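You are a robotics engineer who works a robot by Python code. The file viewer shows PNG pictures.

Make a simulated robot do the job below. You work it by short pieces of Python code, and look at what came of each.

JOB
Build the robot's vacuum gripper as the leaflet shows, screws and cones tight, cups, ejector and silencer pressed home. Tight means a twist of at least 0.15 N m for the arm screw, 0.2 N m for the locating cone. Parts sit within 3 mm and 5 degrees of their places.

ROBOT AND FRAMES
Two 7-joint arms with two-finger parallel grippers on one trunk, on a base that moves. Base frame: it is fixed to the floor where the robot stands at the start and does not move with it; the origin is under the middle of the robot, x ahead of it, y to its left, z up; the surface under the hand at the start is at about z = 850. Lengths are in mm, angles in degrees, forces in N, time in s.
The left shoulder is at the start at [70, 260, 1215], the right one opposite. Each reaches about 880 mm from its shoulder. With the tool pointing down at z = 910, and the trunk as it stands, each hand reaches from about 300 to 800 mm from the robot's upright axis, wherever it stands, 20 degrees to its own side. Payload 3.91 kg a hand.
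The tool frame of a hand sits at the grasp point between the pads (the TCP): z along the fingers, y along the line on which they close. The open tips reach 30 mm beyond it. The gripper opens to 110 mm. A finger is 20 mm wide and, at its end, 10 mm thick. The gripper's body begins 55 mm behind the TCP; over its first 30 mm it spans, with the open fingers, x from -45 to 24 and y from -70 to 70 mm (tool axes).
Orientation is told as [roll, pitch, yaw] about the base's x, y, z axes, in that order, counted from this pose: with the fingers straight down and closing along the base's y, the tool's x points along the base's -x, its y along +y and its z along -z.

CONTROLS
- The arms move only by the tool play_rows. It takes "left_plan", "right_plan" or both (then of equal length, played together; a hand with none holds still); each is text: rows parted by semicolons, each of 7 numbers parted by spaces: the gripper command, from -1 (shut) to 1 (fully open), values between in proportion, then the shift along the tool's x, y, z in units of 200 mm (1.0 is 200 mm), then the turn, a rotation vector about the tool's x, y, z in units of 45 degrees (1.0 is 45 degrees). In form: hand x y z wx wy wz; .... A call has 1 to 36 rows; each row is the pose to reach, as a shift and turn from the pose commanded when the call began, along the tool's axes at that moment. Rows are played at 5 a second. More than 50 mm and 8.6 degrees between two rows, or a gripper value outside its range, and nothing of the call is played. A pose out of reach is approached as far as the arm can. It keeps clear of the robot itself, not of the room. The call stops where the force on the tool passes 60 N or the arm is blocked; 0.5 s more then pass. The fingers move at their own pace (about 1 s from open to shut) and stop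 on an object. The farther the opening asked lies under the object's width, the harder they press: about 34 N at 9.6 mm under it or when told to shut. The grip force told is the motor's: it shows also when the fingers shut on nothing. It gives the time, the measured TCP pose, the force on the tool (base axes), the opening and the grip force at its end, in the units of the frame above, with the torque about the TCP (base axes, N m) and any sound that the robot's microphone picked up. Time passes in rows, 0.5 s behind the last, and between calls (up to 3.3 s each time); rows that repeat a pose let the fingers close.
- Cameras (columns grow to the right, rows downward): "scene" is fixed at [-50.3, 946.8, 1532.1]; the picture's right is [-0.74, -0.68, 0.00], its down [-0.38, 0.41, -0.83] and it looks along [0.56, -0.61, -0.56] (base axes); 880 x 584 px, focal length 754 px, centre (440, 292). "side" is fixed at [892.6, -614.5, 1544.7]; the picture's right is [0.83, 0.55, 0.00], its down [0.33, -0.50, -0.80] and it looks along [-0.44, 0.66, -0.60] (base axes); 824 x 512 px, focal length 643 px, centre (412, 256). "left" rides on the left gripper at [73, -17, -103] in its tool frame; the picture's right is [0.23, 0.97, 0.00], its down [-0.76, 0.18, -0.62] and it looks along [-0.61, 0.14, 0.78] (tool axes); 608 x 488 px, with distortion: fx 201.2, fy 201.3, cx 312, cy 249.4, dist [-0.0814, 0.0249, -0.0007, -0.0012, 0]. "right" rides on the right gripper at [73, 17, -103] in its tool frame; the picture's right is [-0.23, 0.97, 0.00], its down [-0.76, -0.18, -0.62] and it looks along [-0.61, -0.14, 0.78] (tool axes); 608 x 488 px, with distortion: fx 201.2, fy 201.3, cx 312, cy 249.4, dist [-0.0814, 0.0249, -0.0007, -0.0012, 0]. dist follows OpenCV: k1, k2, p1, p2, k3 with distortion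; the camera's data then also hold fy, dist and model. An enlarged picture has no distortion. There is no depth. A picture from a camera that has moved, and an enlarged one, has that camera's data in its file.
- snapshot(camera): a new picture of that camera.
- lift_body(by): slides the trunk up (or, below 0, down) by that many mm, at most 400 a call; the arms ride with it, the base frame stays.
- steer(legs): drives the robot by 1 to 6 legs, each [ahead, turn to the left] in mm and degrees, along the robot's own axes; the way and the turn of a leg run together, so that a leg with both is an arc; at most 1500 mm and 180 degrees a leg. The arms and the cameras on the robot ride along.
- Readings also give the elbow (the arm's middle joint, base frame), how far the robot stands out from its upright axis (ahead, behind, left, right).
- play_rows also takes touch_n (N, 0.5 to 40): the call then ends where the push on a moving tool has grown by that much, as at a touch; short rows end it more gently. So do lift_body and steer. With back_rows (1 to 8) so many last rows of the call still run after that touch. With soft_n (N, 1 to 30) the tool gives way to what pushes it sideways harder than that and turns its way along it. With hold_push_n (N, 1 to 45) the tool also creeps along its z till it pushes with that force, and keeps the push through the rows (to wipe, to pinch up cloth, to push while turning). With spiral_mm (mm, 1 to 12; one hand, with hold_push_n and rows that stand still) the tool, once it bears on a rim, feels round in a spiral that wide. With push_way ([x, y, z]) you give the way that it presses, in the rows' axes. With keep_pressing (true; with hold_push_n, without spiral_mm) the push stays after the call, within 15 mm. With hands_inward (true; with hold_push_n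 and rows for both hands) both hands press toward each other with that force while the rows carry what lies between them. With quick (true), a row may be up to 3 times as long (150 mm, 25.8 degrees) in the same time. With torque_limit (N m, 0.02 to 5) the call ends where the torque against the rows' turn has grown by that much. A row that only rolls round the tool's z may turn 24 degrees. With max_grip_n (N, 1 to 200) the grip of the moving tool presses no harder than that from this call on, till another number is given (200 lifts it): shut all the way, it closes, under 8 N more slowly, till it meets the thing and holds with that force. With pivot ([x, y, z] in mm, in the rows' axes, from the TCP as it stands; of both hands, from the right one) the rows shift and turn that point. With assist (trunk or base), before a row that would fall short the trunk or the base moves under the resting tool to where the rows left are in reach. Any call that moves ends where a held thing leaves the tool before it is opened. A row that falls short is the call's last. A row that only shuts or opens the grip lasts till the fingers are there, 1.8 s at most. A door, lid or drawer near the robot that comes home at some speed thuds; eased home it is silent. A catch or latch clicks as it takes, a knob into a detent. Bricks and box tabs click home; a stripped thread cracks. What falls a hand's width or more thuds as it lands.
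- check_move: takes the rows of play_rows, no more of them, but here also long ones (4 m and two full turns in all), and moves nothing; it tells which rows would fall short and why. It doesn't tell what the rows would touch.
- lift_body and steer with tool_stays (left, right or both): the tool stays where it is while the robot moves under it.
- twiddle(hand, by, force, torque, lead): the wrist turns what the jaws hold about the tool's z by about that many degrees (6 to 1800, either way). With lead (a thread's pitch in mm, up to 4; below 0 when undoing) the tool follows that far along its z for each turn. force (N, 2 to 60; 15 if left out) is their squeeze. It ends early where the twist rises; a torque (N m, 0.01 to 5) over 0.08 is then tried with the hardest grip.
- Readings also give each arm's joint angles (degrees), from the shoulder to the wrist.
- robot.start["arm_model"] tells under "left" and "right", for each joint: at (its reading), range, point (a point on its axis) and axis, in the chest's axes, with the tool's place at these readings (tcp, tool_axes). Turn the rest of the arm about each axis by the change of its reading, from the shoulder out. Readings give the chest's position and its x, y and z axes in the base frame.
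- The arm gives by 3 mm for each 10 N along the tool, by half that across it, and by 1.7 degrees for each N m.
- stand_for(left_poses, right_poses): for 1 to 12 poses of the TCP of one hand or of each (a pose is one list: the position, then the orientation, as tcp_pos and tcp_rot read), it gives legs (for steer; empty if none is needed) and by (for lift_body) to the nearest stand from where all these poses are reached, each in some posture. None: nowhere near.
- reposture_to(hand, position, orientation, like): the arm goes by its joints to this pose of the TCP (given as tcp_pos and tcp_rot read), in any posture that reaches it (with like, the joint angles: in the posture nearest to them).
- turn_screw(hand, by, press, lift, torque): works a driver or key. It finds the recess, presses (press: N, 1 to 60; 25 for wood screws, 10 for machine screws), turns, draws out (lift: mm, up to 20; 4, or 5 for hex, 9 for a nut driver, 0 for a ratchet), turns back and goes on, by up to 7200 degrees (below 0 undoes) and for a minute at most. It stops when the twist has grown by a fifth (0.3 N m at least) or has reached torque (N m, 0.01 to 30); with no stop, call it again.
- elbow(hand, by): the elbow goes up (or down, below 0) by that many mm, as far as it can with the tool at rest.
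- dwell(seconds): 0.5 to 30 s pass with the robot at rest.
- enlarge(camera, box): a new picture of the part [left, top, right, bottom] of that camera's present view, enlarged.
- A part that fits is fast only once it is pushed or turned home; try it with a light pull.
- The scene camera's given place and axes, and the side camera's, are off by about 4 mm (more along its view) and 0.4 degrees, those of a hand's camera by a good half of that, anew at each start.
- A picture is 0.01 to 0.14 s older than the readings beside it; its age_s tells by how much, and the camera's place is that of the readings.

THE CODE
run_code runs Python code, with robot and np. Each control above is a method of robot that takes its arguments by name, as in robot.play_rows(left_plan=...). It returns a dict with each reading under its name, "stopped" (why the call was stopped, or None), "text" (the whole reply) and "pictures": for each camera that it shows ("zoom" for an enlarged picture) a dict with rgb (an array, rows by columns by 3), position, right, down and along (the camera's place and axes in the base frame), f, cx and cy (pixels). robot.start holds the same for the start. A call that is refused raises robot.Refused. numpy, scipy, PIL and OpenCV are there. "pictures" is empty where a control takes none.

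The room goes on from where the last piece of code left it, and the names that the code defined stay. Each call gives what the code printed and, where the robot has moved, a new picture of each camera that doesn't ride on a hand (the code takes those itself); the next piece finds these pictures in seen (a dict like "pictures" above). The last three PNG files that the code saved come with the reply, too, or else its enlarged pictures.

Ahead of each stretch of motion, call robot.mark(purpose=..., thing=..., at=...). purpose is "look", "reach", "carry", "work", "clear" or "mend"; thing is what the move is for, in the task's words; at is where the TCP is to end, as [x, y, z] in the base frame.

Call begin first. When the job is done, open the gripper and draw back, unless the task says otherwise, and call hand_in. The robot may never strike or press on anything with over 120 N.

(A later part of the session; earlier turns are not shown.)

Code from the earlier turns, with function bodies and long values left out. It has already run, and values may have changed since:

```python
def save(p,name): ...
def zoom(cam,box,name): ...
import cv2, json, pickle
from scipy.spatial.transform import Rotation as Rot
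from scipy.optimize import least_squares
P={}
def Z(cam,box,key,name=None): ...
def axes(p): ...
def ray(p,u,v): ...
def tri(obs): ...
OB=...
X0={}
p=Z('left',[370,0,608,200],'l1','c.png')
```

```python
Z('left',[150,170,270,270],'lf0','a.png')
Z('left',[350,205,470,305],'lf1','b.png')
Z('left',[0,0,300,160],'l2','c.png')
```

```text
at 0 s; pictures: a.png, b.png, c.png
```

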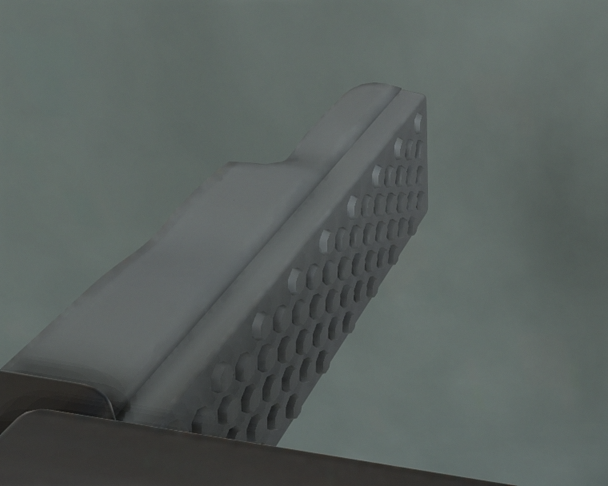

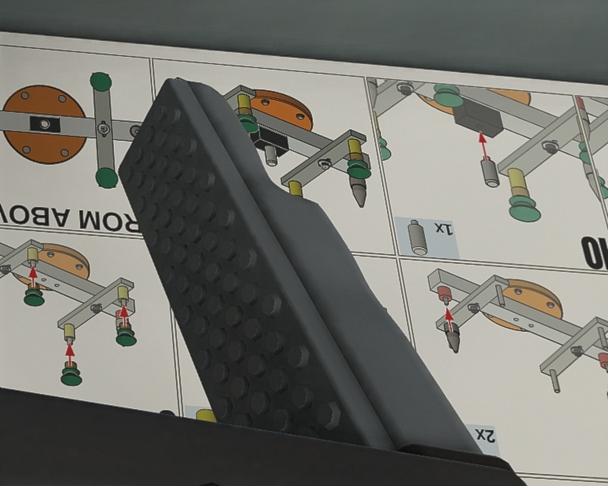

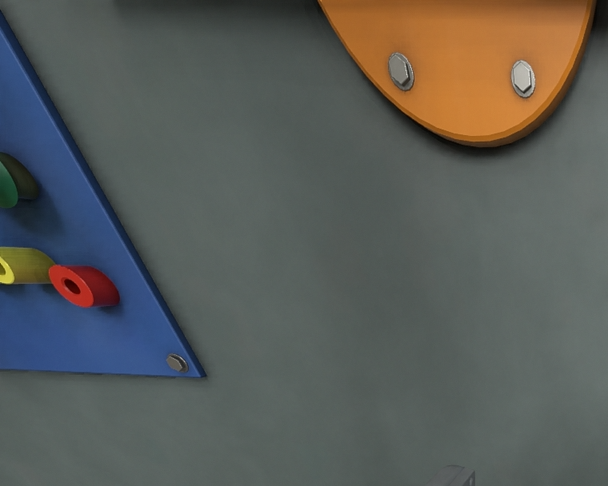

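```python
R0=np.diag([-1.,1,-1])
def rpy2R(rpy): return Rot.from_euler('xyz',rpy,degrees=True).as_matrix()@R0
def R2rpy(R): return Rot.from_matrix(R@R0.T).as_euler('xyz',degrees=True)
def orth(M):
    U,_,V=np.linalg.svd(M); return U@V
POSE={} # id -> dict(hand,p,R,open)
S=robot.start
for h in ('left','right'):
    POSE[h+'0']=dict(hand=h,p=np.array(S[h+'_tcp_pos']),R=rpy2R(S[h+'_tcp_rot']),open=S[h+'_opening'])
for k in ('r1','r2'): P[k]['pose']='right0'
for k in ('l1','l2','lf0','lf1'): P[k]['pose']='left0'
MOUNT0={}
for h,t in (('left',[73,-17,-103]),('right',[73,17,-103])):
    p=S['pictures'][h]; Q=POSE[h+'0']
    Rm=orth(Q['R'].T@axes(p).T); print(h,Q['R'].T@(p['position']-Q['p'])); print(np.round(Rm.T,4).tolist())
    MOUNT0[h]=(Rm,np.array(t,float))
for c in ('scene','side'):
    p=S['pictures'][c]; MOUNT0[c]=(orth(axes(p).T),np.array(p['position'],float))
def add(k,pts):
    for n,(u,v) in pts.items(): OB.setdefault(n,[]).append((k,u,v))
add('r1',dict(holeL=(506.5,160.5),ejL=(331.5,235.5),ejR=(278,259),holeR=(134.5,320.5),studR=(63.5,369),boltL2=(531,440),fb_mp=(346,121),fb_mm=(226,179),fb_pp=(322,298),fb_pm=(223,339)))
add('r2',dict(boltR1=(373,45),boltR3=(93,181),boltR2=(496,380),red1=(348,148),red2=(452,359),yel1=(163,206),yel2=(243,315),yel3=(373,384),yel4=(411,369),cone1=(255.5,212),cone2=(229.5,386),cup1=(384,232),cup2=(419.5,316),cup3=(285,272),cup4=(328,351),ej=(298,442)))
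add('l1',dict(armA_c=(345.5,52),armB_c=(434.5,84.5),screw1=(224,121.5),screw2=(172,268),wash1=(197.5,205),wash2=(178,362),sil=(124,406),armA_p1=(290,286),armB_p1=(373,309),boltL2=(42,450),boltL3=(291,460)))
add('l2',dict(boltR2=(175,362),red2=(71.5,286),fb_pm=(399,70),fb_pp=(522,77)))
add('s4',dict(fb_pm=(358,222),fb_pp=(299,295),fb_mm=(572,292),fb_mp=(521,370)))
add('d3',dict(fb_mp=(345,210),fb_mm=(294,272),fb_pp=(515,251),fb_pm=(471,319)))
# tool-frame points: (picture,u,v,pose,xyz,sigma px)
TOB=[('sf',531,318,'left0',[-10,-55,30],3),('sf',594,341,'left0',[10,-55,30],3),('df_l',443,268,'left0',[10,55,30],3),('df_l',512,284,'left0',[-10,55,30],3),
('df_r',596,221,'right0',[10,55,30],3),('df_r',648,239,'right0',[-10,55,30],3),
('lf0',426,95,'left0',[10,-55,30],5),('lf0',428,212,'left0',[-10,-55,30],5),('lf1',167,78,'left0',[10,55,30],5),('lf1',119,172,'left0',[-10,55,30],5)]
LEVEL=[['holeL','holeR','ejL','ejR'],['boltR1','boltR2','boltR3'],['boltL1','boltL2','boltL3'],['armA_c','armB_c'],['fb_pm','fb_pp','fb_mm','fb_mp'],['red1','red2'],['yel1','yel2','yel3','yel4'],['cup1','cup2','cup3','cup4'],['wash1','wash2']]
ZFIX={}
CAMS=['scene','side','left','right']
SIG_P,SIG_R=0.7,0.1
class Sol: pass
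def rv(v): return Rot.from_rotvec(np.radians(v)).as_matrix()
def BA(verbose=True):
    global SOL
    names=[n for n in OB if len(OB[n])>=2]; poses=sorted({P[k]['pose'] for n in names for k,*_ in OB[n] if 'pose' in P[k]}|{t[3] for t in TOB})
    def unpack(x):
        s=Sol(); s.mount={}
        for i,c in enumerate(CAMS):
            Rm,t=MOUNT0[c]; s.mount[c]=(Rm@rv(x[6*i+3:6*i+6]),t+Rm@x[6*i:6*i+3])
        s.pose={}
        for i,q in enumerate(poses):
            d=x[24+6*i:30+6*i]; s.pose[q]=(rv(d[3:])@POSE[q]['R'],POSE[q]['p']+d[:3])
        o=24+6*len(poses); s.X={n:x[o+3*i:o+3*i+3] for i,n in enumerate(names)}
        return s
    def res(x,detail=False):
        s=unpack(x); r=[]; det=[]; cache={}
        def pr(k,X):
            if k not in cache: cache[k]=campose(P[k],s)
            Rc,t=cache[k]; c=Rc.T@(X-t); p=P[k]
            return np.array([p['cx']+p['f']*c[0]/c[2],p['cy']+p['f']*c[1]/c[2]])
        for n in names:
            for ob in OB[n]:
                k,u,v=ob[:3]; sg=ob[3] if len(ob)>3 else 1.0
                e=(pr(k,s.X[n])-[u,v]); r+=list(e/sg); det.append((n,k,e))
        for k,u,v,q,xt,sg in TOB:
            Rq,pq=s.pose[q]; e=pr(k,pq+Rq@np.array(xt,float))-[u,v]; r+=list(e/sg); det.append(('tool',k,e))
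        for i,c in enumerate(CAMS):
            f=1 if i<2 else .55
            r+=list(x[6*i:6*i+3]/(np.array([3,3,6])*f))+list(x[6*i+3:6*i+6]/(0.35*f))
        for i,q in enumerate(poses):
            d=x[24+6*i:30+6*i]; r+=list(d[:3]/POSE[q].get('sp',SIG_P))+list(d[3:]/SIG_R)
        for g in LEVEL:
            g=[n for n in g if n in s.X]
            if len(g)>1:
                z=np.array([s.X[n][2] for n in g]); r+=list((z-z.mean())/0.15)
        for n,(z,sg) in ZFIX.items():
            if n in s.X: r.append((s.X[n][2]-z)/sg)
        return det if detail else np.array(r)
    x0=np.zeros(24+6*len(poses)+3*len(names))
    for i,n in enumerate(names): x0[24+6*len(poses)+3*i:][:3]=tri([o[:3] for o in OB[n]])[0]
    o=least_squares(res,x0,loss='soft_l1',f_scale=2.0,x_scale='jac')
    SOL=unpack(o.x); SOL.x=o.x; C=np.linalg.inv(o.jac.T@o.jac); sd=np.sqrt(np.diag(C))
    SOL.sd={n:sd[24+6*len(poses)+3*i:][:3] for i,n in enumerate(names)}
    if verbose:
        print('cost',o.cost,'n',len(o.fun))
        for i,c in enumerate(CAMS): print(c,o.x[6*i:6*i+6],'+-',sd[6*i:6*i+6])
        for i,q in enumerate(poses): print(q,o.x[24+6*i:30+6*i])
        print('big:',[(n,k,np.round(e,1).tolist()) for n,k,e in res(o.x,True) if np.linalg.norm(e)>2.2])
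    return SOL
def campose(p,s=None):
    s=s or SOL; Rm,t=s.mount[p['cam']]
    if p['cam'] in ('scene','side'): return Rm,t
    q=p['pose']; Rq,pq=s.pose[q] if q in s.pose else (POSE[q]['R'],POSE[q]['p'])
    return Rq@Rm,pq+Rq@t
BA()
for n,X in SOL.X.items(): print(n,X,SOL.sd[n])
```

```text
left [  73.51  -18.37 -102.47]
[[0.2263, 0.9741, 0.0008], [-0.7613, 0.1774, -0.6236], [-0.6076, 0.1405, 0.7817]]
right [  73.12   18.05 -101.17]
[[-0.2267, 0.974, 0.0008], [-0.762, -0.1768, -0.6229], [-0.6066, -0.1418, 0.7823]]
cost 30.342103300845302 n 326
scene [ 2.66 -0.25  0.54 -0.05 -0.01 -0.09] +- [1.75 1.61 2.62 0.08 0.08 0.07]
side [ 0.24 -0.5  -0.28 -0.16  0.07 -0.19] +- [1.63 1.48 2.38 0.08 0.09 0.08]
left [ 2.1   0.15  1.42 -0.26 -0.05 -0.12] +- [0.55 0.55 0.69 0.15 0.11 0.11]
right [-1.18 -2.41  4.61  0.06 -0.05  0.04] +- [0.97 1.32 0.93 0.13 0.12 0.12]
left0 [ 0.03 -0.08  0.31 -0.02 -0.07 -0.03]
right0 [ 0.05  0.16 -0.34  0.01 -0.   -0.02]
big: [('tool', 'sf', [-4.7, -2.5]), ('tool', 'df_l', [-2.8, -1.2]), ('tool', 'df_r', [-2.5, -0.6]), ('tool', 'lf0', [4.5, -2.2]), ('tool', 'lf0', [4.1, 0.8]), ('tool', 'lf1', [-2.7, -4.7]), ('tool', 'lf1', [-5.7, -1.5])]
holeL [355.58 244.26 897.49] [0.86 0.97 0.91]
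holeR [397.53  28.   897.47] [0.88 0.93 0.91]
ejL [373.59 151.85 897.46] [0.85 0.92 0.91]
ejR [379.69 120.34 897.48] [0.85 0.91 0.91]
studL [344.02 305.   931.23] [0.94 1.09 0.99]
studR [409.54 -32.7  931.17] [0.89 0.95 0.93]
armA_c [368.53 480.15 869.45] [0.97 1.21 1.08]
armB_c [367.16 536.69 869.44] [1.03 1.32 1.08]
armA_p0 [272.67 460.76 911.77] [1.08 1.27 1.09]
armA_p1 [464.66 499.22 911.49] [0.93 1.22 1.03]
armB_p0 [271.54 516.25 911.96] [1.11 1.33 1.13]
armB_p1 [462.99 556.52 911.69] [0.98 1.32 1.05]
wash1 [437.57 448.87 859.72] [0.92 1.15 1.07]
wash2 [518.52 492.49 859.71] [0.96 1.23 1.07]
screw1 [410.81 425.37 892.3 ] [0.89 1.11 1.04]
screw2 [471.89 436.9  892.1 ] [0.89 1.12 1.04]
sil [549.28 446.98 901.92] [0.9  1.12 1.  ]
red1 [ 414.63 -171.6   877.27] [0.99 1.1  1.  ]
red2 [ 593.49 -126.46  877.21] [1.01 1.01 1.  ]
cone1 [ 427.25 -233.46  913.58] [1.04 1.17 1.  ]
cone2 [ 552.56 -292.    913.21] [1.13 1.23 1.06]
yel1 [ 420.35 -295.68  887.17] [1.11 1.28 1.01]
yel2 [ 512.06 -270.84  887.13] [1.1  1.21 1.01]
yel3 [ 596.27 -190.07  887.16] [1.07 1.1  1.01]
yel4 [ 589.29 -159.4   887.12] [1.04 1.05 1.01]
cup1 [ 468.45 -160.07  893.5 ] [0.98 1.06 0.98]
cup2 [ 539.08 -146.6   893.54] [1.   1.04 0.98]
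cup3 [ 482.18 -231.02  893.5 ] [1.05 1.16 0.98]
cup4 [ 552.78 -217.01  893.52] [1.06 1.12 0.98]
ej [ 630.39 -260.76  901.08] [1.16 1.19 1.08]
boltR1 [ 364.89 -145.48  860.84] [0.99 1.09 1.03]
boltR2 [637.54 -92.42 860.79] [1.04 0.99 1.03]
boltR3 [ 403.45 -344.75  860.83] [1.17 1.39 1.04]
boltL1 [267.29 357.26 861.28] [1.02 1.17 1.05]
boltL2 [603.78 423.05 861.29] [0.95 1.11 1.04]
boltL3 [563.32 631.98 861.29] [1.09 1.47 1.06]
fb_mp [315.65 159.63 870.9 ] [0.89 0.97 0.95]
fb_mm [329.    91.19 870.94] [0.89 0.96 0.95]
fb_pp [423.84 180.94 870.86] [0.81 0.86 0.95]
fb_pm [437.41 112.12 870.91] [0.81 0.85 0.95]
at 0 s; pictures: none, as the robot has not moved
```

```python
def cray(p,u,v):
    Rc,t=campose(p); d=Rc@np.array([(u-p['cx'])/p['f'],(v-p['cy'])/p['f'],1]); return t,d/np.linalg.norm(d)
def onz(k,u,v,z):
    o,d=cray(P[k],u,v); return o+d*(z-o[2])/d[2]
def proj(k,X):
    p=P[k]; Rc,t=campose(p); c=(np.atleast_2d(X)-t)@Rc
    uv=np.c_[p['cx']+p['f']*c[:,0]/c[:,2],p['cy']+p['f']*c[:,1]/c[:,2]]
    return uv[0] if np.ndim(X)==1 else uv
def height(k,u,v,xy):
    o,d=cray(P[k],u,v); t=np.dot(np.array(xy[:2])-o[:2],d[:2])/np.dot(d[:2],d[:2]); return o+d*t
def mmpx(k,X):
    Rc,t=campose(P[k]); return ((np.array(X)-t)@Rc)[2]/P[k]['f']
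Z('scene',[340,345,487,443],'s5','a.png')
Z('scene',[500,320,647,418],'s6','b.png')
Z('scene',[555,160,702,258],'s7','c.png')
print(mmpx('s5',SOL.X['wash1']),mmpx('s6',SOL.X['holeL']),mmpx('s7',SOL.X['cup1']))
```

```text
0.21239376414007655 0.2251566855804599 0.2945007426440966
at 0 s; pictures: a.png, b.png, c.png
```

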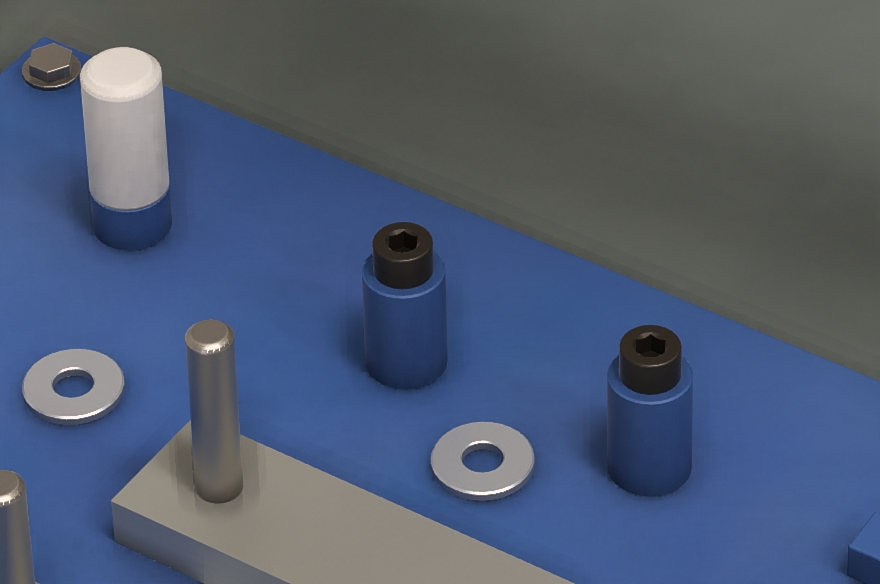

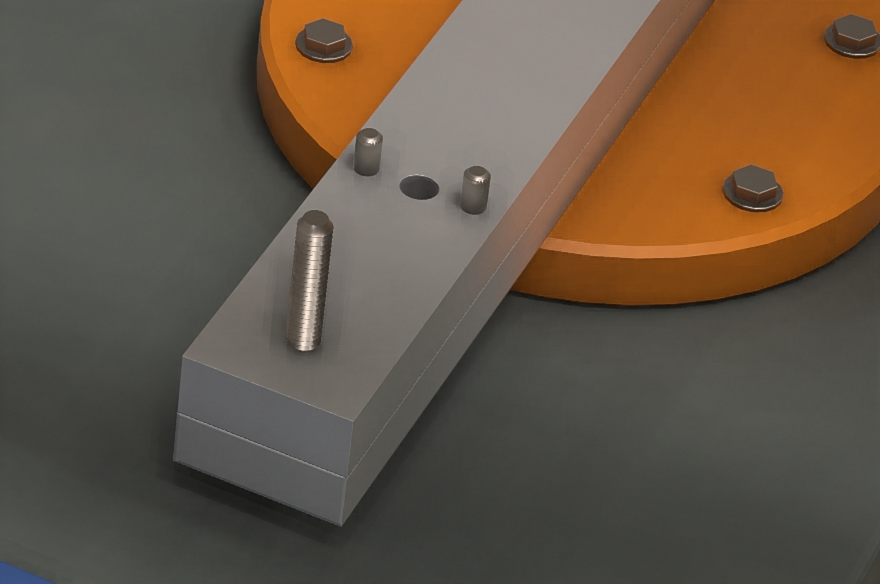

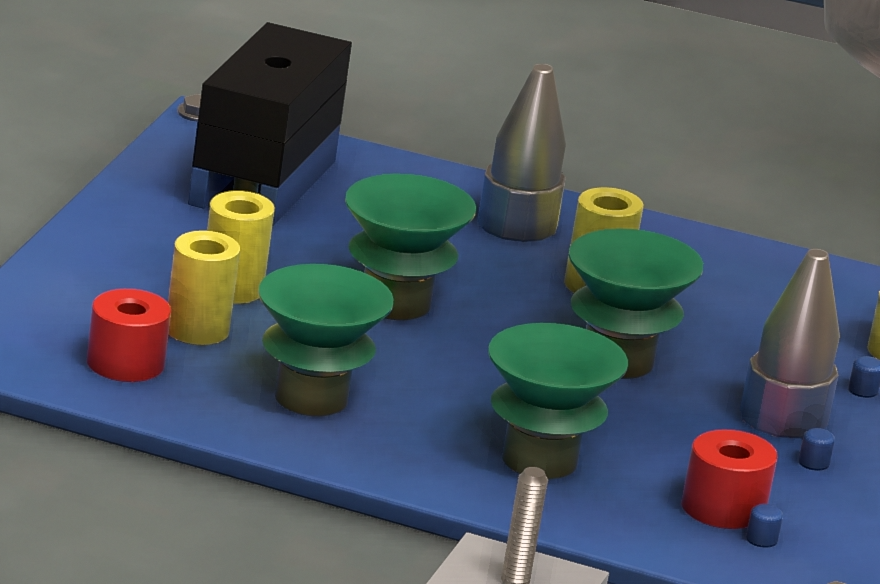

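```python
Z('side',[255,340,392,425],'d5','a.png')
Z('side',[300,427,437,512],'d6','b.png')
Z('side',[335,250,472,335],'d7','c.png')
X=SOL.X
zb=X['holeL'][2]
print('pins L base',onz('s6',367,166,zb),onz('s6',474,205,zb))
print('pin top',height('s6',369,134,onz('s6',367,166,zb)),height('s6',477,173,onz('s6',474,205,zb)))
print('stud base',onz('s6',304,339,zb),height('s6',315,220,onz('s6',304,339,zb)))
a,b=onz('s6',183,355,zb),onz('s6',353,420,zb);print('beam end',a,b,np.linalg.norm(a-b),height('s6',342,526,b))
za=X['armA_c'][2]
c=[onz('s2',u,v,za) for u,v in ((68,161),(103,127),(557,323),(525,372))];print('armA corners',c,np.linalg.norm(c[2]-c[3]),np.linalg.norm(c[0]-c[3]),height('s2',524,390,c[3]))
print('arm holes',[onz('s2',u,v,za) for u,v in ((275.5,227),(327.5,250))])
print('post base',onz('s2',505,331,za),onz('s5',220,485,za))
print('washer OD',103*mmpx('s5',X['wash1']),'ID',42*mmpx('s5',X['wash1']))
print('screw head',61*mmpx('s5',X['screw1']),height('s5',650,372,X['screw1']),height('s5',650,462,X['screw1']))
print('sil',80*mmpx('s5',X['sil']),height('s5',129,181,X['sil']),height('s5',132,219,X['sil']))
print('red',86*mmpx('s7',X['red1']),height('s7',725,501,X['red1']),'ID',35*mmpx('s7',X['red1']))
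print('yel',65*mmpx('s7',X['yel4']),height('s7',199,326,X['yel4']),'ID',37*mmpx('s7',X['yel4']))
print('cup',138*mmpx('s7',X['cup1']),116*mmpx('s7',X['cup1']),72*mmpx('s7',X['cup1']),height('s7',549,407,X['cup1']),height('s7',541,455,X['cup1']))
print('cone',88*mmpx('s7',X['cone1']),height('s7',794,366,X['cone1']),height('s7',786,412,X['cone1']))
e=[onz('s7',u,v,X['ej'][2]) for u,v in ((269,23),(351,41),(289,105),(203,84))];print('ej',e,np.mean(e,0),np.linalg.norm(e[0]-e[1]),np.linalg.norm(e[1]-e[2]),height('s7',278,186,e[2]),height('s7',275,222,e[2]))
```

```text
pins L base [368.5  245.94 897.49] [342.78 241.23 897.49]
pin top [368.83 246.14 906.62] [343.02 241.36 906.58]
stud base [343.81 304.5  897.49] [344.17 304.73 930.38]
beam end [359.8  326.41 897.49] [320.9  318.78 897.49] 39.6368009319389 [320.6  318.6  867.37]
armA corners [array([477.53, 517.08, 869.45]), array([482.02, 491.31, 869.45]), array([258.84, 443.17, 869.45]), array([253.1 , 472.5 , 869.45])] 29.886146784199774 228.80960393691598 [252.84 472.33 858.52]
arm holes [array([381.15, 482.95, 869.45]), array([355.59, 477.56, 869.45])]
post base [272.06 461.15 869.45] [464.65 498.95 869.45]
washer OD 21.876557706427885 ID 8.920538093883215
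screw head 12.697652641334487 [410.86 425.42 884.86] [410.71 425.29 859.06]
sil 17.703142520824024 [549.35 447.06 870.28] [549.33 447.04 859.01]
red 25.05914456550601 [ 414.07 -171.83  860.31] ID 10.198489067357096
yel 20.167761761223648 [ 588.59 -159.81  859.11] ID 11.480110541004231
cup 40.64110248488533 34.162086146715204 21.204053470374955 [ 468.22 -160.18  875.96] [ 468.08 -160.25  859.58]
cone 26.117492948899653 [ 427.15 -233.5   875.49] [ 426.69 -233.68  859.72]
ej [array([ 649.49, -285.4 ,  901.08]), array([ 621.85, -291.78,  901.08]), array([ 610.46, -236.38,  901.08]), array([ 639.46, -230.76,  901.08])] [ 630.31 -261.08  901.08] 28.361591789419727 56.56189419539775 [ 610.48 -236.36  872.2 ] [ 609.97 -236.65  859.22]
at 0 s; pictures: a.png, b.png, c.png
```

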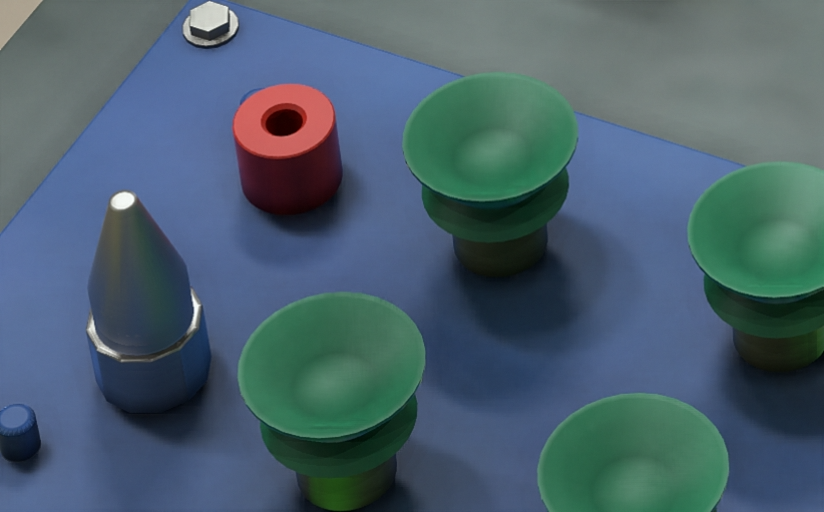

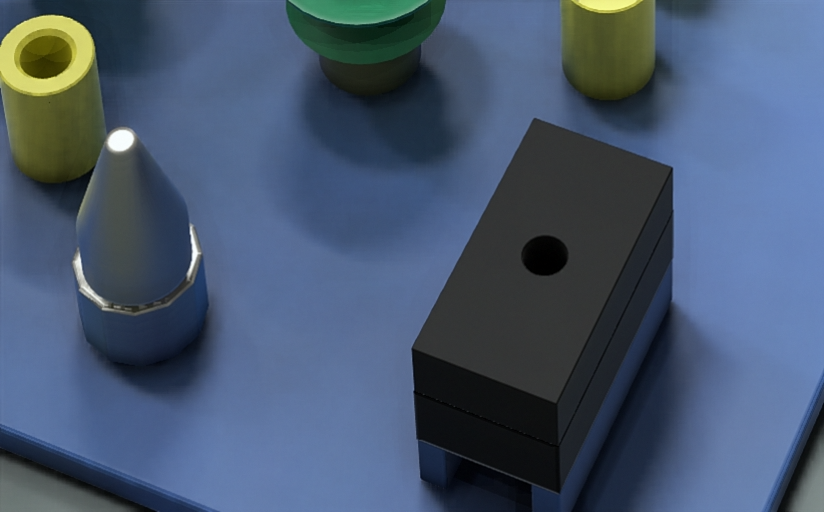

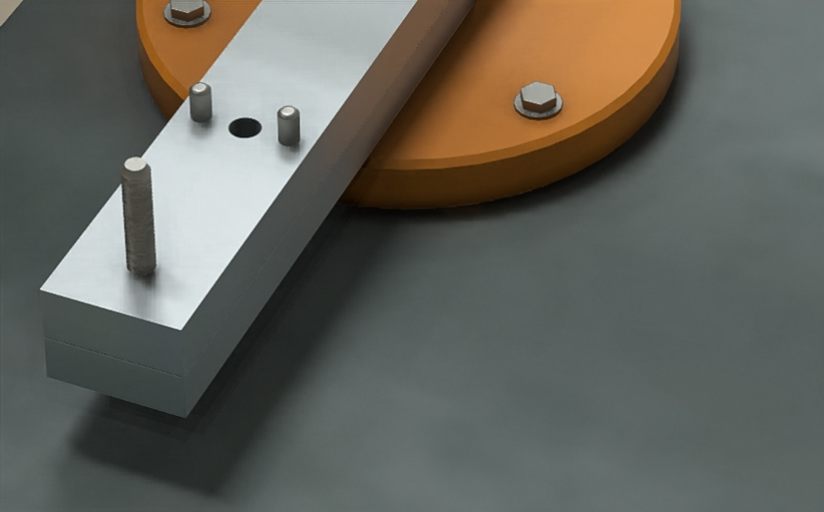

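```python
from scipy.interpolate import CubicSpline
from scipy.spatial.transform import Slerp
LAST=dict(robot.start)
CMD={h:(np.array(LAST[h+'_tcp_pos']),rpy2R(LAST[h+'_tcp_rot'])) for h in ('left','right')}
GRIP={'left':1.0,'right':1.0}
def g_of(mm): return float(np.clip(mm/55.-1,-1,1))
def Ry(yaw): return rpy2R([0,0,yaw])
def row(h,p,R,g,base=None):
    p0,Rc=base or CMD[h]
    s=Rc.T@(np.array(p)-p0)/200; w=Rot.from_matrix(Rc.T@R).as_rotvec(degrees=True)/45
    return ' '.join('%.5f'%v for v in [g,*s,*w])
def rows(h,L): return '; '.join(row(h,*l) for l in L)
def chk(h,L):
    return robot.check_move(**{h+'_plan':rows(h,L)})['text']
YB=np.degrees(np.arctan2(*(X['holeL']-X['holeR'])[[1,0]]))-90; print('beam yaw',YB)
ex=np.array([np.cos(np.radians(YB)),np.sin(np.radians(YB)),0]); ey=np.array([-ex[1],ex[0],0]); ez=np.array([0,0,1.])
def at(n,z): return np.array([X[n][0],X[n][1],z])
T={'armA':at('armA_c',890),'armB':at('armB_c',890),'holeR':at('holeR',930),'holeL':at('holeL',930),'wash2':at('wash2',888),'sil':at('sil',905),'mid':at('ejL',960),'studL':at('studL',950),'studR':at('studR',950),
'pLn':at('holeL',960)-98*ex,'pLf':at('holeL',960)+98*ex,'pRn':at('holeR',960)-98*ex,'pRf':at('holeR',960)+98*ex,'red1':at('red1',890),'red2':at('red2',890),'cone2':at('cone2',890),'ej':at('ej',905),'yel1':at('yel1',895)}
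for h in ('left','right'):
    for n,p in T.items():
        if h=='right' and p[1]>400: continue
        print(h,n,p,chk(h,[(p+[0,0,90],Ry(YB),1),(p,Ry(YB),1)]))
```

```text
beam yaw 10.976609207592332
left armA [368.53 480.15 890.  ] every row is in reach
left armB [367.16 536.69 890.  ] every row is in reach
left holeR [397.53  28.   930.  ] left hand would fall short: row 1, 2 (row 1: joint 5, 7 at its end (1 is at the shoulder); short by 201.0 mm and 7.0 degrees; another posture of the arm reaches the last pose; with assist the robot looks for a place from which the rows are in reach)
left holeL [355.58 244.26 930.  ] left hand would fall short: row 1, 2 (row 1: joint 5, 7 at its end (1 is at the shoulder); short by 128.0 mm and 5.0 degrees; another posture of the arm reaches the last pose; with assist the robot looks for a place from which the rows are in reach)
left wash2 [518.52 492.49 888.  ] every row is in reach
left sil [549.28 446.98 905.  ] every row is in reach
left mid [373.59 151.85 960.  ] left hand would fall short: row 1, 2 (row 1: joint 5, 7 at its end (1 is at the shoulder); short by 141.0 mm and 6.0 degrees; another posture of the arm reaches the last pose; with assist the robot looks for a place from which the rows are in reach)
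left studL [344.02 305.   950.  ] left hand would fall short: row 1, 2 (row 1: joint 5, 7 at its end (1 is at the shoulder); short by 109.0 mm and 4.0 degrees; another posture of the arm reaches the last pose; with assist the robot looks for a place from which the rows are in reach)
left studR [409.54 -32.7  950.  ] left hand would fall short: row 1, 2 (row 1: joint 5, 7 at its end (1 is at the shoulder); short by 228.0 mm and 6.0 degrees; another posture of the arm reaches the last pose; with assist the robot looks for a place from which the rows are in reach)
left pLn [259.38 225.6  960.  ] left hand would fall short: row 1, 2 (row 1: joint 5, 7 at its end (1 is at the shoulder); short by 207.0 mm and 7.0 degrees; the last pose is in reach with the trunk moved by 150.0 mm; with assist the robot looks for a place from which the rows are in reach)
left pLf [451.79 262.92 960.  ] left hand would fall short: row 1, 2 (row 1: joint 5, 7 at its end (1 is at the shoulder); short by 35.0 mm and 3.0 degrees; the last pose is in reach with the trunk moved by 150.0 mm; with assist the robot looks for a place from which the rows are in reach)
left pRn [301.32   9.34 960.  ] left hand would fall short: row 1, 2 (row 1: joint 5, 7 at its end (1 is at the shoulder); short by 273.0 mm and 8.0 degrees; another posture of the arm reaches the last pose; with assist the robot looks for a place from which the rows are in reach)
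left pRf [493.74  46.66 960.  ] left hand would fall short: row 1, 2 (row 1: joint 5, 7 at its end (1 is at the shoulder); short by 114.0 mm and 5.0 degrees; another posture of the arm reaches the last pose; with assist the robot looks for a place from which the rows are in reach)
left red1 [ 414.63 -171.6   890.  ] left hand would fall short: row 1, 2 (row 1: joint 5, 7 at its end (1 is at the shoulder); short by 339.0 mm and 8.0 degrees; no clear posture reaches the last pose from here; it does with the tool turned by [-12.0, 8.0, 0.0] degrees about the base axes; with assist the robot looks for a place from which the rows are in reach)
left red2 [ 593.49 -126.46  890.  ] left hand would fall short: row 1, 2 (row 1: joint 2, 7 at its end (1 is at the shoulder); short by 52.0 mm and 1.0 degrees; no clear posture reaches the last pose from here; it does with the tool turned by [-15.0, -3.0, 0.0] degrees about the base axes; with assist the robot looks for a place from which the rows are in reach)
left cone2 [ 552.56 -292.    890.  ] left hand would fall short: row 1, 2 (row 1: joint 2, 7 at its end (1 is at the shoulder); short by 198.0 mm and 6.0 degrees; no clear posture reaches the last pose from here; with assist the robot looks for a place from which the rows are in reach)
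left ej [ 630.39 -260.76  905.  ] left hand would fall short: row 1, 2 (row 1: joint 2 at its end (1 is at the shoulder); short by 210.0 mm and 4.0 degrees; no clear posture reaches the last pose from here; with assist the robot looks for a place from which the rows are in reach)
left yel1 [ 420.35 -295.68  895.  ] left hand would fall short: row 1, 2 (row 1: joint 5, 7 at its end (1 is at the shoulder); short by 430.0 mm and 8.0 degrees; no clear posture reaches the last pose from here; with assist the robot looks for a place from which the rows are in reach)
right holeR [397.53  28.   930.  ] every row is in reach
right holeL [355.58 244.26 930.  ] right hand would fall short: row 1, 2 (row 1: the arm would meet the robot's body; short by 123.0 mm and 3.0 degrees; no clear posture reaches the last pose from here; it does with the tool turned by [29.0, 6.0, 0.0] degrees about the base axes; with assist the robot looks for a place from which the rows are in reach)
right mid [373.59 151.85 960.  ] every row is in reach
right studL [344.02 305.   950.  ] right hand would fall short: row 1, 2 (row 1: the arm would meet the robot's body; short by 184.0 mm and 4.0 degrees; no clear posture reaches the last pose from here; with assist the robot looks for a place from which the rows are in reach)
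right studR [409.54 -32.7  950.  ] every row is in reach
right pLn [259.38 225.6  960.  ] right hand would fall short: row 1, 2 (row 1: the arm would meet the robot's body; short by 120.0 mm and 3.0 degrees; no clear posture reaches the last pose from here; it does with the tool turned by [17.0, 25.0, 0.0] degrees about the base axes; with assist the robot looks for a place from which the rows are in reach)
right pLf [451.79 262.92 960.  ] right hand would fall short: row 1, 2 (row 1: the arm would meet the robot's body; short by 140.0 mm and 3.0 degrees; no clear posture reaches the last pose from here; it does with the tool turned by [29.0, 6.0, 0.0] degrees about the base axes; with assist the robot looks for a place from which the rows are in reach)
right pRn [301.32   9.34 960.  ] every row is in reach
right pRf [493.74  46.66 960.  ] every row is in reach
right red1 [ 414.63 -171.6   890.  ] right hand would fall short: row 1, 2 (row 1: joint 5, 7 at its end (1 is at the shoulder); short by 54.0 mm and 3.0 degrees; the last pose is in reach with the trunk moved by 50.0 mm; with assist the robot looks for a place from which the rows are in reach)
right red2 [ 593.49 -126.46  890.  ] right hand would fall short: row 1, 2 (row 1: joint 3, 7 at its end (1 is at the shoulder); short by 196.0 mm and 7.0 degrees; another posture of the arm reaches the last pose; with assist the robot looks for a place from which the rows are in reach)
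right cone2 [ 552.56 -292.    890.  ] right hand would fall short: row 1, 2 (row 1: joint 7 at its end (1 is at the shoulder); short by 251.0 mm and 9.0 degrees; another posture of the arm reaches the last pose; with assist the robot looks for a place from which the rows are in reach)
right ej [ 630.39 -260.76  905.  ] right hand would fall short: row 1, 2 (row 1: joint 3, 7 at its end (1 is at the shoulder); short by 280.0 mm and 9.0 degrees; another posture of the arm reaches the last pose; with assist the robot looks for a place from which the rows are in reach)
right yel1 [ 420.35 -295.68  895.  ] right hand would fall short: row 1, 2 (row 1: joint 5, 7 at its end (1 is at the shoulder); short by 149.0 mm and 6.0 degrees; another posture of the arm reaches the last pose; with assist the robot looks for a place from which the rows are in reach)
at 0 s; pictures: scene, side
```

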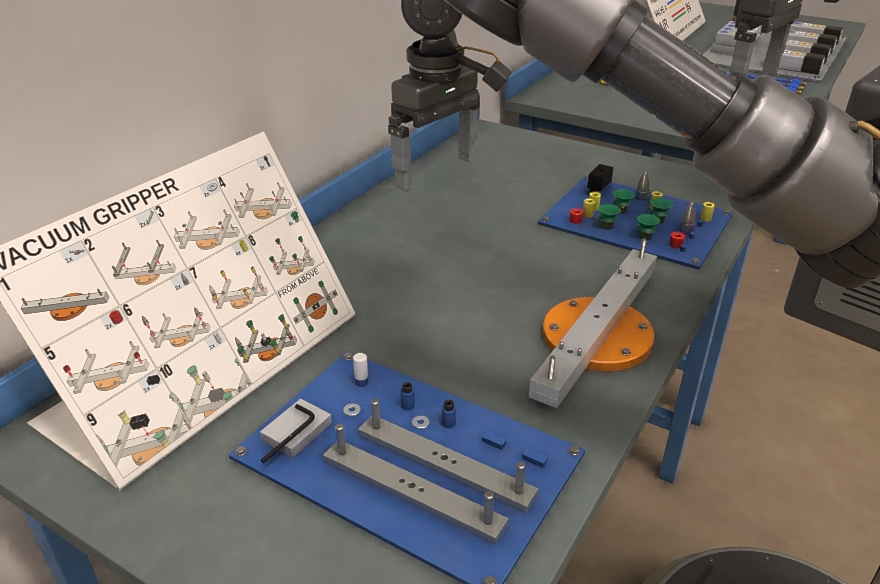

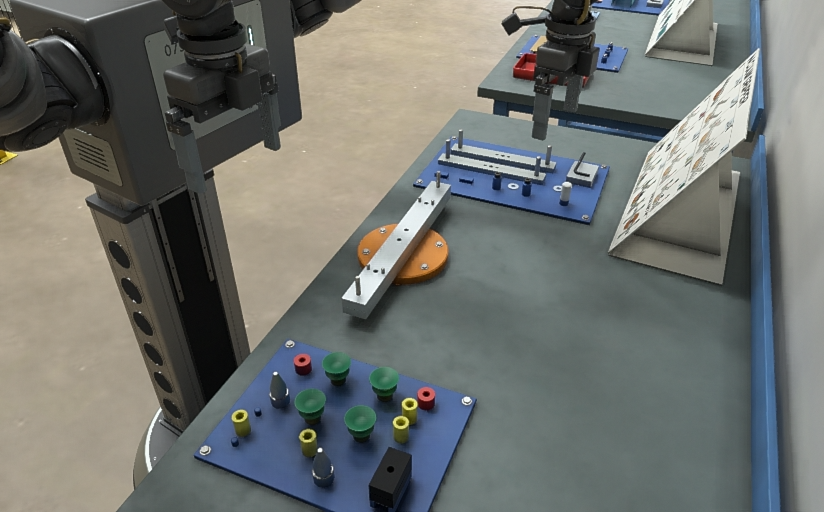

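```python
AM=robot.start['arm_model']
def _rod(a,t):
    K=np.array([[0,-a[2],a[1]],[a[2],0,-a[0]],[-a[1],a[0],0]]); return np.eye(3)+np.sin(t)*K+(1-np.cos(t))*K@K
MD={h:dict(at=np.array(AM[h]['at']),rng=np.array(AM[h]['range']),pt=np.array(AM[h]['point']),ax=np.array([a/np.linalg.norm(a) for a in np.array(AM[h]['axis'])]),tcp=np.array(AM[h]['tcp']),R=orth(np.array(AM[h]['tool_axes']).T)) for h in ('left','right')}
def fk(h,q,full=False):
    m=MD[h];R=np.eye(3);t=np.zeros(3);pts=[];axs=[]
    for i in range(7):
        pts.append(R@m['pt'][i]+t);axs.append(R@m['ax'][i])
        Ri=_rod(m['ax'][i],np.radians(q[i]-m['at'][i])); t=t+R@(m['pt'][i]-Ri@m['pt'][i]); R=R@Ri
    p=R@m['tcp']+t
    return (p,R@m['R'],np.array(pts),np.array(axs)) if full else (p,R@m['R'])
def jac(h,q):
    p,R,pts,axs=fk(h,q,True); return p,R,np.vstack([np.cross(axs,p-pts).T/300,axs.T]),pts
def ik(h,p,R,q0,it=60,center=0.0,lim=True):
    q=np.array(q0,float);rng=MD[h]['rng'];mid=rng.mean(1);half=(rng[:,1]-rng[:,0])/2
    for _ in range(it):
        pp,RR,J,_p=jac(h,q); e=np.r_[(p-pp)/300,Rot.from_matrix(R@RR.T).as_rotvec()]
        Ji=J.T@np.linalg.inv(J@J.T+1e-4*np.eye(6)); dq=Ji@e
        if center:
            u=(q-mid)/half; dq+=center*(np.eye(7)-Ji@J)@(-u**5/half*60)
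        n=np.abs(dq).max()
        if n>0.25: dq*=0.25/n
        q=q+np.degrees(dq)
        if lim: q=np.clip(q,rng[:,0],rng[:,1])
        if not center and np.linalg.norm(e)<1e-4: break
    pp,RR=fk(h,q); return q,np.linalg.norm(pp-p)+300*np.linalg.norm(Rot.from_matrix(R@RR.T).as_rotvec())
for h in ('left','right'):
    for q in ([0,0,0,0,0,0,0],):
        p,R,pts,axs=fk(h,q,True);print(h,p);print(pts);print(axs);print(R)
def manifold(h,p,R,q0,step=4,n=120):
    # follow self motion both ways, no limits
    q,e=ik(h,p,R,q0,lim=False); out=[]
    if e>1: return np.zeros((0,7))
    for s in (1,-1):
        qq=q.copy();prev=None;L=[]
        for i in range(n):
            J=jac(h,qq)[2]; nv=np.linalg.svd(J)[2][-1]
            if prev is None: nv=nv*s*np.sign(nv[2])
            elif nv@prev<0: nv=-nv
            prev=nv; qq,e=ik(h,p,R,qq+nv*step,it=5,lim=False); L.append(qq)
        out=L[::-1]+[q] if s==1 else out+L
    return np.array(out)
CH=np.array([0,0,1214.2])
for n in ('armA','holeL','holeR'):
    M=manifold('left',T[n]-CH,Ry(YB),LAST['left_joint angles'],step=15,n=14)
    print(n)
    for q in M: print(np.round(q),np.round(fk('left',q,True)[2][3]+CH))
```

```text
left [  69.99  260.25 -877.83]
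[[  69.8   187.8     0.1 ]
 [  69.8   260.1     0.1 ]
 [  69.79  260.12 -113.41]
 [ 100.88  260.16 -378.27]
 [  69.94  260.18 -610.32]
 [  69.98  260.21 -687.83]
 [  69.96  260.24 -742.83]]
[[ 0. -1.  0.]
 [ 1.  0.  0.]
 [-0. -0.  1.]
 [ 0. -1. -0.]
 [ 1.  0.  0.]
 [ 0. -1.  0.]
 [-0. -0.  1.]]
[[-1. -0.  0.]
 [-0.  1.  0.]
 [-0.  0. -1.]]
right [  70.15 -260.2  -877.74]
[[  69.8  -187.8     0.1 ]
 [  69.8  -260.2     0.1 ]
 [  69.83 -260.24 -113.4 ]
 [ 100.99 -260.21 -378.27]
 [  70.05 -260.19 -610.29]
 [  70.07 -260.23 -687.74]
 [  70.08 -260.22 -742.74]]
[[ 0. -1.  0.]
 [-1.  0. -0.]
 [ 0. -0. -1.]
 [-0. -1. -0.]
 [-1.  0. -0.]
 [-0. -1.  0.]
 [ 0. -0. -1.]]
[[-1.  0.  0.]
 [ 0.  1. -0.]
 [-0. -0. -1.]]
armA
[  30.   37.   15.  113. -156.  -24.  148.] [244. 492. 969.]
[  28.   43.    8.  114. -145.  -22.  145.] [224. 522. 987.]
[  27.   50.    1.  115. -134.  -19.  143.] [ 207.  550. 1011.]
[  27.   56.   -7.  116. -124.  -17.  142.] [ 194.  573. 1039.]
[  29.   62.  -16.  116. -115.  -15.  142.] [ 186.  591. 1069.]
[  34.   67.  -27.  117. -107.  -13.  142.] [ 182.  603. 1097.]
[  40.   71.  -38.  118. -100.  -11.  142.] [ 180.  611. 1121.]
[ 48.  73. -49. 118. -95. -10. 142.] [ 180.  616. 1141.]
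[ 56.  75. -61. 118. -91.  -9. 142.] [ 181.  619. 1158.]
[ 65.  76. -72. 119. -87.  -8. 142.] [ 183.  620. 1172.]
[ 74.  76. -84. 119. -84.  -8. 143.] [ 185.  621. 1185.]
[ 83.  77. -95. 119. -81.  -7. 143.] [ 187.  621. 1198.]
[  92.   76. -106.  119.  -77.   -6.  143.] [ 190.  620. 1211.]
[ 101.   75. -118.  119.  -74.   -6.  144.] [ 193.  619. 1224.]
[ 110.   74. -129.  120.  -70.   -5.  144.] [ 198.  617. 1240.]
[ 118.   71. -141.  120.  -65.   -4.  145.] [ 204.  612. 1258.]
[ 124.   68. -152.  120.  -59.   -3.  146.] [ 214.  605. 1280.]
[ 129.   63. -162.  121.  -51.   -2.  147.] [ 227.  594. 1305.]
[ 132.   57. -172.  121.  -42.   -1.  148.] [ 245.  576. 1331.]
[ 133.   51. -180.  121.  -32.   -1.  149.] [ 266.  553. 1355.]
[ 132.   44. -188.  121.  -21.    0.  151.] [ 291.  524. 1374.]
[ 130.   37. -195.  122.  -10.    0.  153.] [ 317.  492. 1386.]
[ 128.   30. -202.  122.    1.    1.  155.] [ 343.  458. 1389.]
[ 124.   23. -209.  122.   12.    0.  156.] [ 368.  423. 1385.]
[ 120.   17. -216.  121.   22.    0.  158.] [ 390.  389. 1372.]
[ 116.   12. -223.  121.   33.   -1.  160.] [ 410.  357. 1352.]
[ 110.    7. -230.  121.   44.   -2.  162.] [ 427.  328. 1325.]
[ 105.    3. -238.  120.   55.   -3.  163.] [ 439.  303. 1293.]
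[  98.   -1. -246.  120.   65.   -4.  164.] [ 446.  284. 1258.]
holeL
[  45.  -15.   12.  146. -199.    9.  190.] [350. 167. 975.]
[  44.   -8.    4.  147. -189.   10.  192.] [352. 208. 965.]
[  44.   -1.   -3.  147. -178.   11.  195.] [354. 251. 962.]
[  45.    6.  -11.  147. -168.   10.  197.] [356. 293. 967.]
[  46.   13.  -19.  146. -158.    9.  199.] [359. 333. 980.]
[  49.   19.  -27.  146. -147.    8.  201.] [362. 370. 999.]
[  53.   25.  -36.  145. -138.    6.  202.] [ 366.  402. 1023.]
[  58.   30.  -45.  145. -128.    4.  203.] [ 369.  428. 1052.]
[  63.   34.  -54.  144. -119.    2.  204.] [ 372.  448. 1083.]
[  70.   36.  -64.  143. -111.    0.  204.] [ 375.  463. 1115.]
[  76.   38.  -75.  143. -103.   -1.  204.] [ 378.  472. 1148.]
[ 83.  39. -85. 142. -95.  -3. 204.] [ 380.  476. 1180.]
[ 90.  39. -95. 142. -87.  -4. 204.] [ 382.  476. 1213.]
[  97.   38. -106.  142.  -78.   -5.  203.] [ 384.  471. 1246.]
[ 104.   36. -116.  141.  -70.   -6.  202.] [ 385.  461. 1279.]
[ 110.   33. -126.  141.  -61.   -7.  202.] [ 387.  446. 1311.]
[ 116.   29. -135.  141.  -52.   -8.  201.] [ 387.  425. 1342.]
[ 120.   24. -145.  140.  -43.   -9.  200.] [ 387.  398. 1370.]
[ 124.   18. -153.  140.  -33.  -10.  198.] [ 387.  366. 1394.]
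[ 127.   12. -161.  140.  -22.  -10.  197.] [ 386.  330. 1413.]
[ 128.    5. -169.  140.  -12.  -10.  196.] [ 384.  289. 1425.]
[ 129.   -2. -177.  140.   -1.  -11.  194.] [ 382.  247. 1430.]
[ 129.   -9. -185.  140.    9.  -10.  193.] [ 380.  205. 1427.]
[ 128.  -16. -193.  140.   20.  -10.  192.] [ 377.  165. 1416.]
[ 126.  -22. -201.  140.   30.  -10.  190.] [ 374.  127. 1399.]
[ 123.  -28. -210.  140.   40.   -9.  189.] [ 371.   95. 1376.]
[ 119.  -34. -219.  141.   50.   -8.  188.] [ 368.   67. 1349.]
[ 113.  -38. -229.  141.   59.   -8.  187.] [ 365.   46. 1320.]
[ 107.  -41. -239.  141.   67.   -7.  186.] [ 362.   30. 1289.]
holeR
[  37.  -46.   -2.  107. -215.  -20.  239.] [ 253.  -13. 1025.]
[  39.  -40.  -10.  107. -205.  -22.  236.] [ 273.   14. 1009.]
[  40.  -34.  -16.  106. -194.  -24.  232.] [294.  43. 998.]
[  43.  -28.  -23.  105. -183.  -25.  227.] [316.  74. 993.]
[  46.  -22.  -29.  106. -172.  -25.  223.] [337. 104. 994.]
[  50.  -17.  -36.  106. -161.  -23.  219.] [ 358.  134. 1002.]
[  54.  -12.  -43.  107. -150.  -21.  216.] [ 378.  163. 1015.]
[  58.   -7.  -50.  108. -140.  -18.  213.] [ 397.  190. 1035.]
[  63.   -3.  -58.  109. -129.  -15.  211.] [ 414.  213. 1061.]
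[  69.   -0.  -66.  110. -119.  -12.  210.] [ 428.  232. 1091.]
[  75.    2.  -74.  112. -109.   -8.  210.] [ 439.  245. 1125.]
[ 82.   4. -83. 113. -99.  -5. 210.] [ 446.  254. 1163.]
[ 88.   4. -91. 114. -89.  -2. 211.] [ 449.  256. 1201.]
[  95.    3. -100.  115.  -79.    0.  212.] [ 449.  253. 1240.]
[ 101.    2. -108.  115.  -69.    3.  213.] [ 444.  244. 1278.]
[ 107.   -1. -116.  116.  -59.    5.  215.] [ 435.  229. 1314.]
[ 113.   -4. -124.  117.  -49.    6.  217.] [ 422.  209. 1346.]
[ 119.   -8. -132.  117.  -38.    8.  219.] [ 406.  185. 1374.]
[ 124.  -13. -139.  117.  -27.    9.  221.] [ 386.  156. 1396.]
[ 128.  -18. -146.  118.  -16.    9.  223.] [ 365.  125. 1411.]
[ 132.  -24. -153.  118.   -5.   10.  225.] [ 342.   92. 1419.]
[ 135.  -31. -160.  118.    6.   10.  227.] [ 318.   58. 1419.]
[ 137.  -37. -167.  118.   17.    9.  230.] [ 294.   25. 1411.]
[ 138.  -44. -175.  117.   28.    9.  232.] [ 272.   -5. 1395.]
[ 138.  -51. -183.  117.   38.    8.  234.] [ 252.  -32. 1374.]
[ 137.  -57. -191.  117.   48.    6.  236.] [ 236.  -54. 1348.]
[ 134.  -62. -201.  116.   57.    5.  237.] [ 223.  -70. 1321.]
[ 129.  -67. -212.  116.   64.    4.  239.] [ 214.  -81. 1296.]
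[ 122.  -70. -223.  115.   70.    2.  240.] [ 209.  -88. 1274.]
at 0 s; pictures: none, as the robot has not moved
```

```python
def pose6(n,yaw): return [float(v) for v in T[n]]+[0,0,float(yaw)]
YF=YB-180
Ls=[pose6(n,YF) for n in ('armA','armB','wash2','sil','holeL','holeR','mid')]
Rs=[pose6(n,YB-90) for n in ('red1','red2','ej','cone2','yel1','studL','studR','pLn','pLf','pRn','pRf','mid')]
print(robot.stand_for(left_poses=Ls)['text'])
print(robot.stand_for(right_poses=Rs)['text'])
print(robot.stand_for(left_poses=Ls,right_poses=Rs)['text'])
for n in ('armA','armB','wash2','sil','holeL','holeR','mid'):
    print(n,chk('left',[(T['armA']+[0,0,150],Ry(-85),1),(T['armA']+[0,0,90],Ry(YF),1),(T[n]+[0,0,90],Ry(YF),1),(T[n],Ry(YF),1)]))
```

```text
legs: []
by: 0.0
legs: [[0.0, -90.0], [-75.0, 0.0], [0.0, 105.0]]
by: 100.0
legs: [[0.0, -90.0], [-75.0, 0.0], [0.0, 105.0]]
by: 100.0
armA every row is in reach
armB every row is in reach
wash2 every row is in reach
sil every row is in reach
holeL every row is in reach
holeR every row is in reach
mid every row is in reach
at 0 s; pictures: scene, side
```

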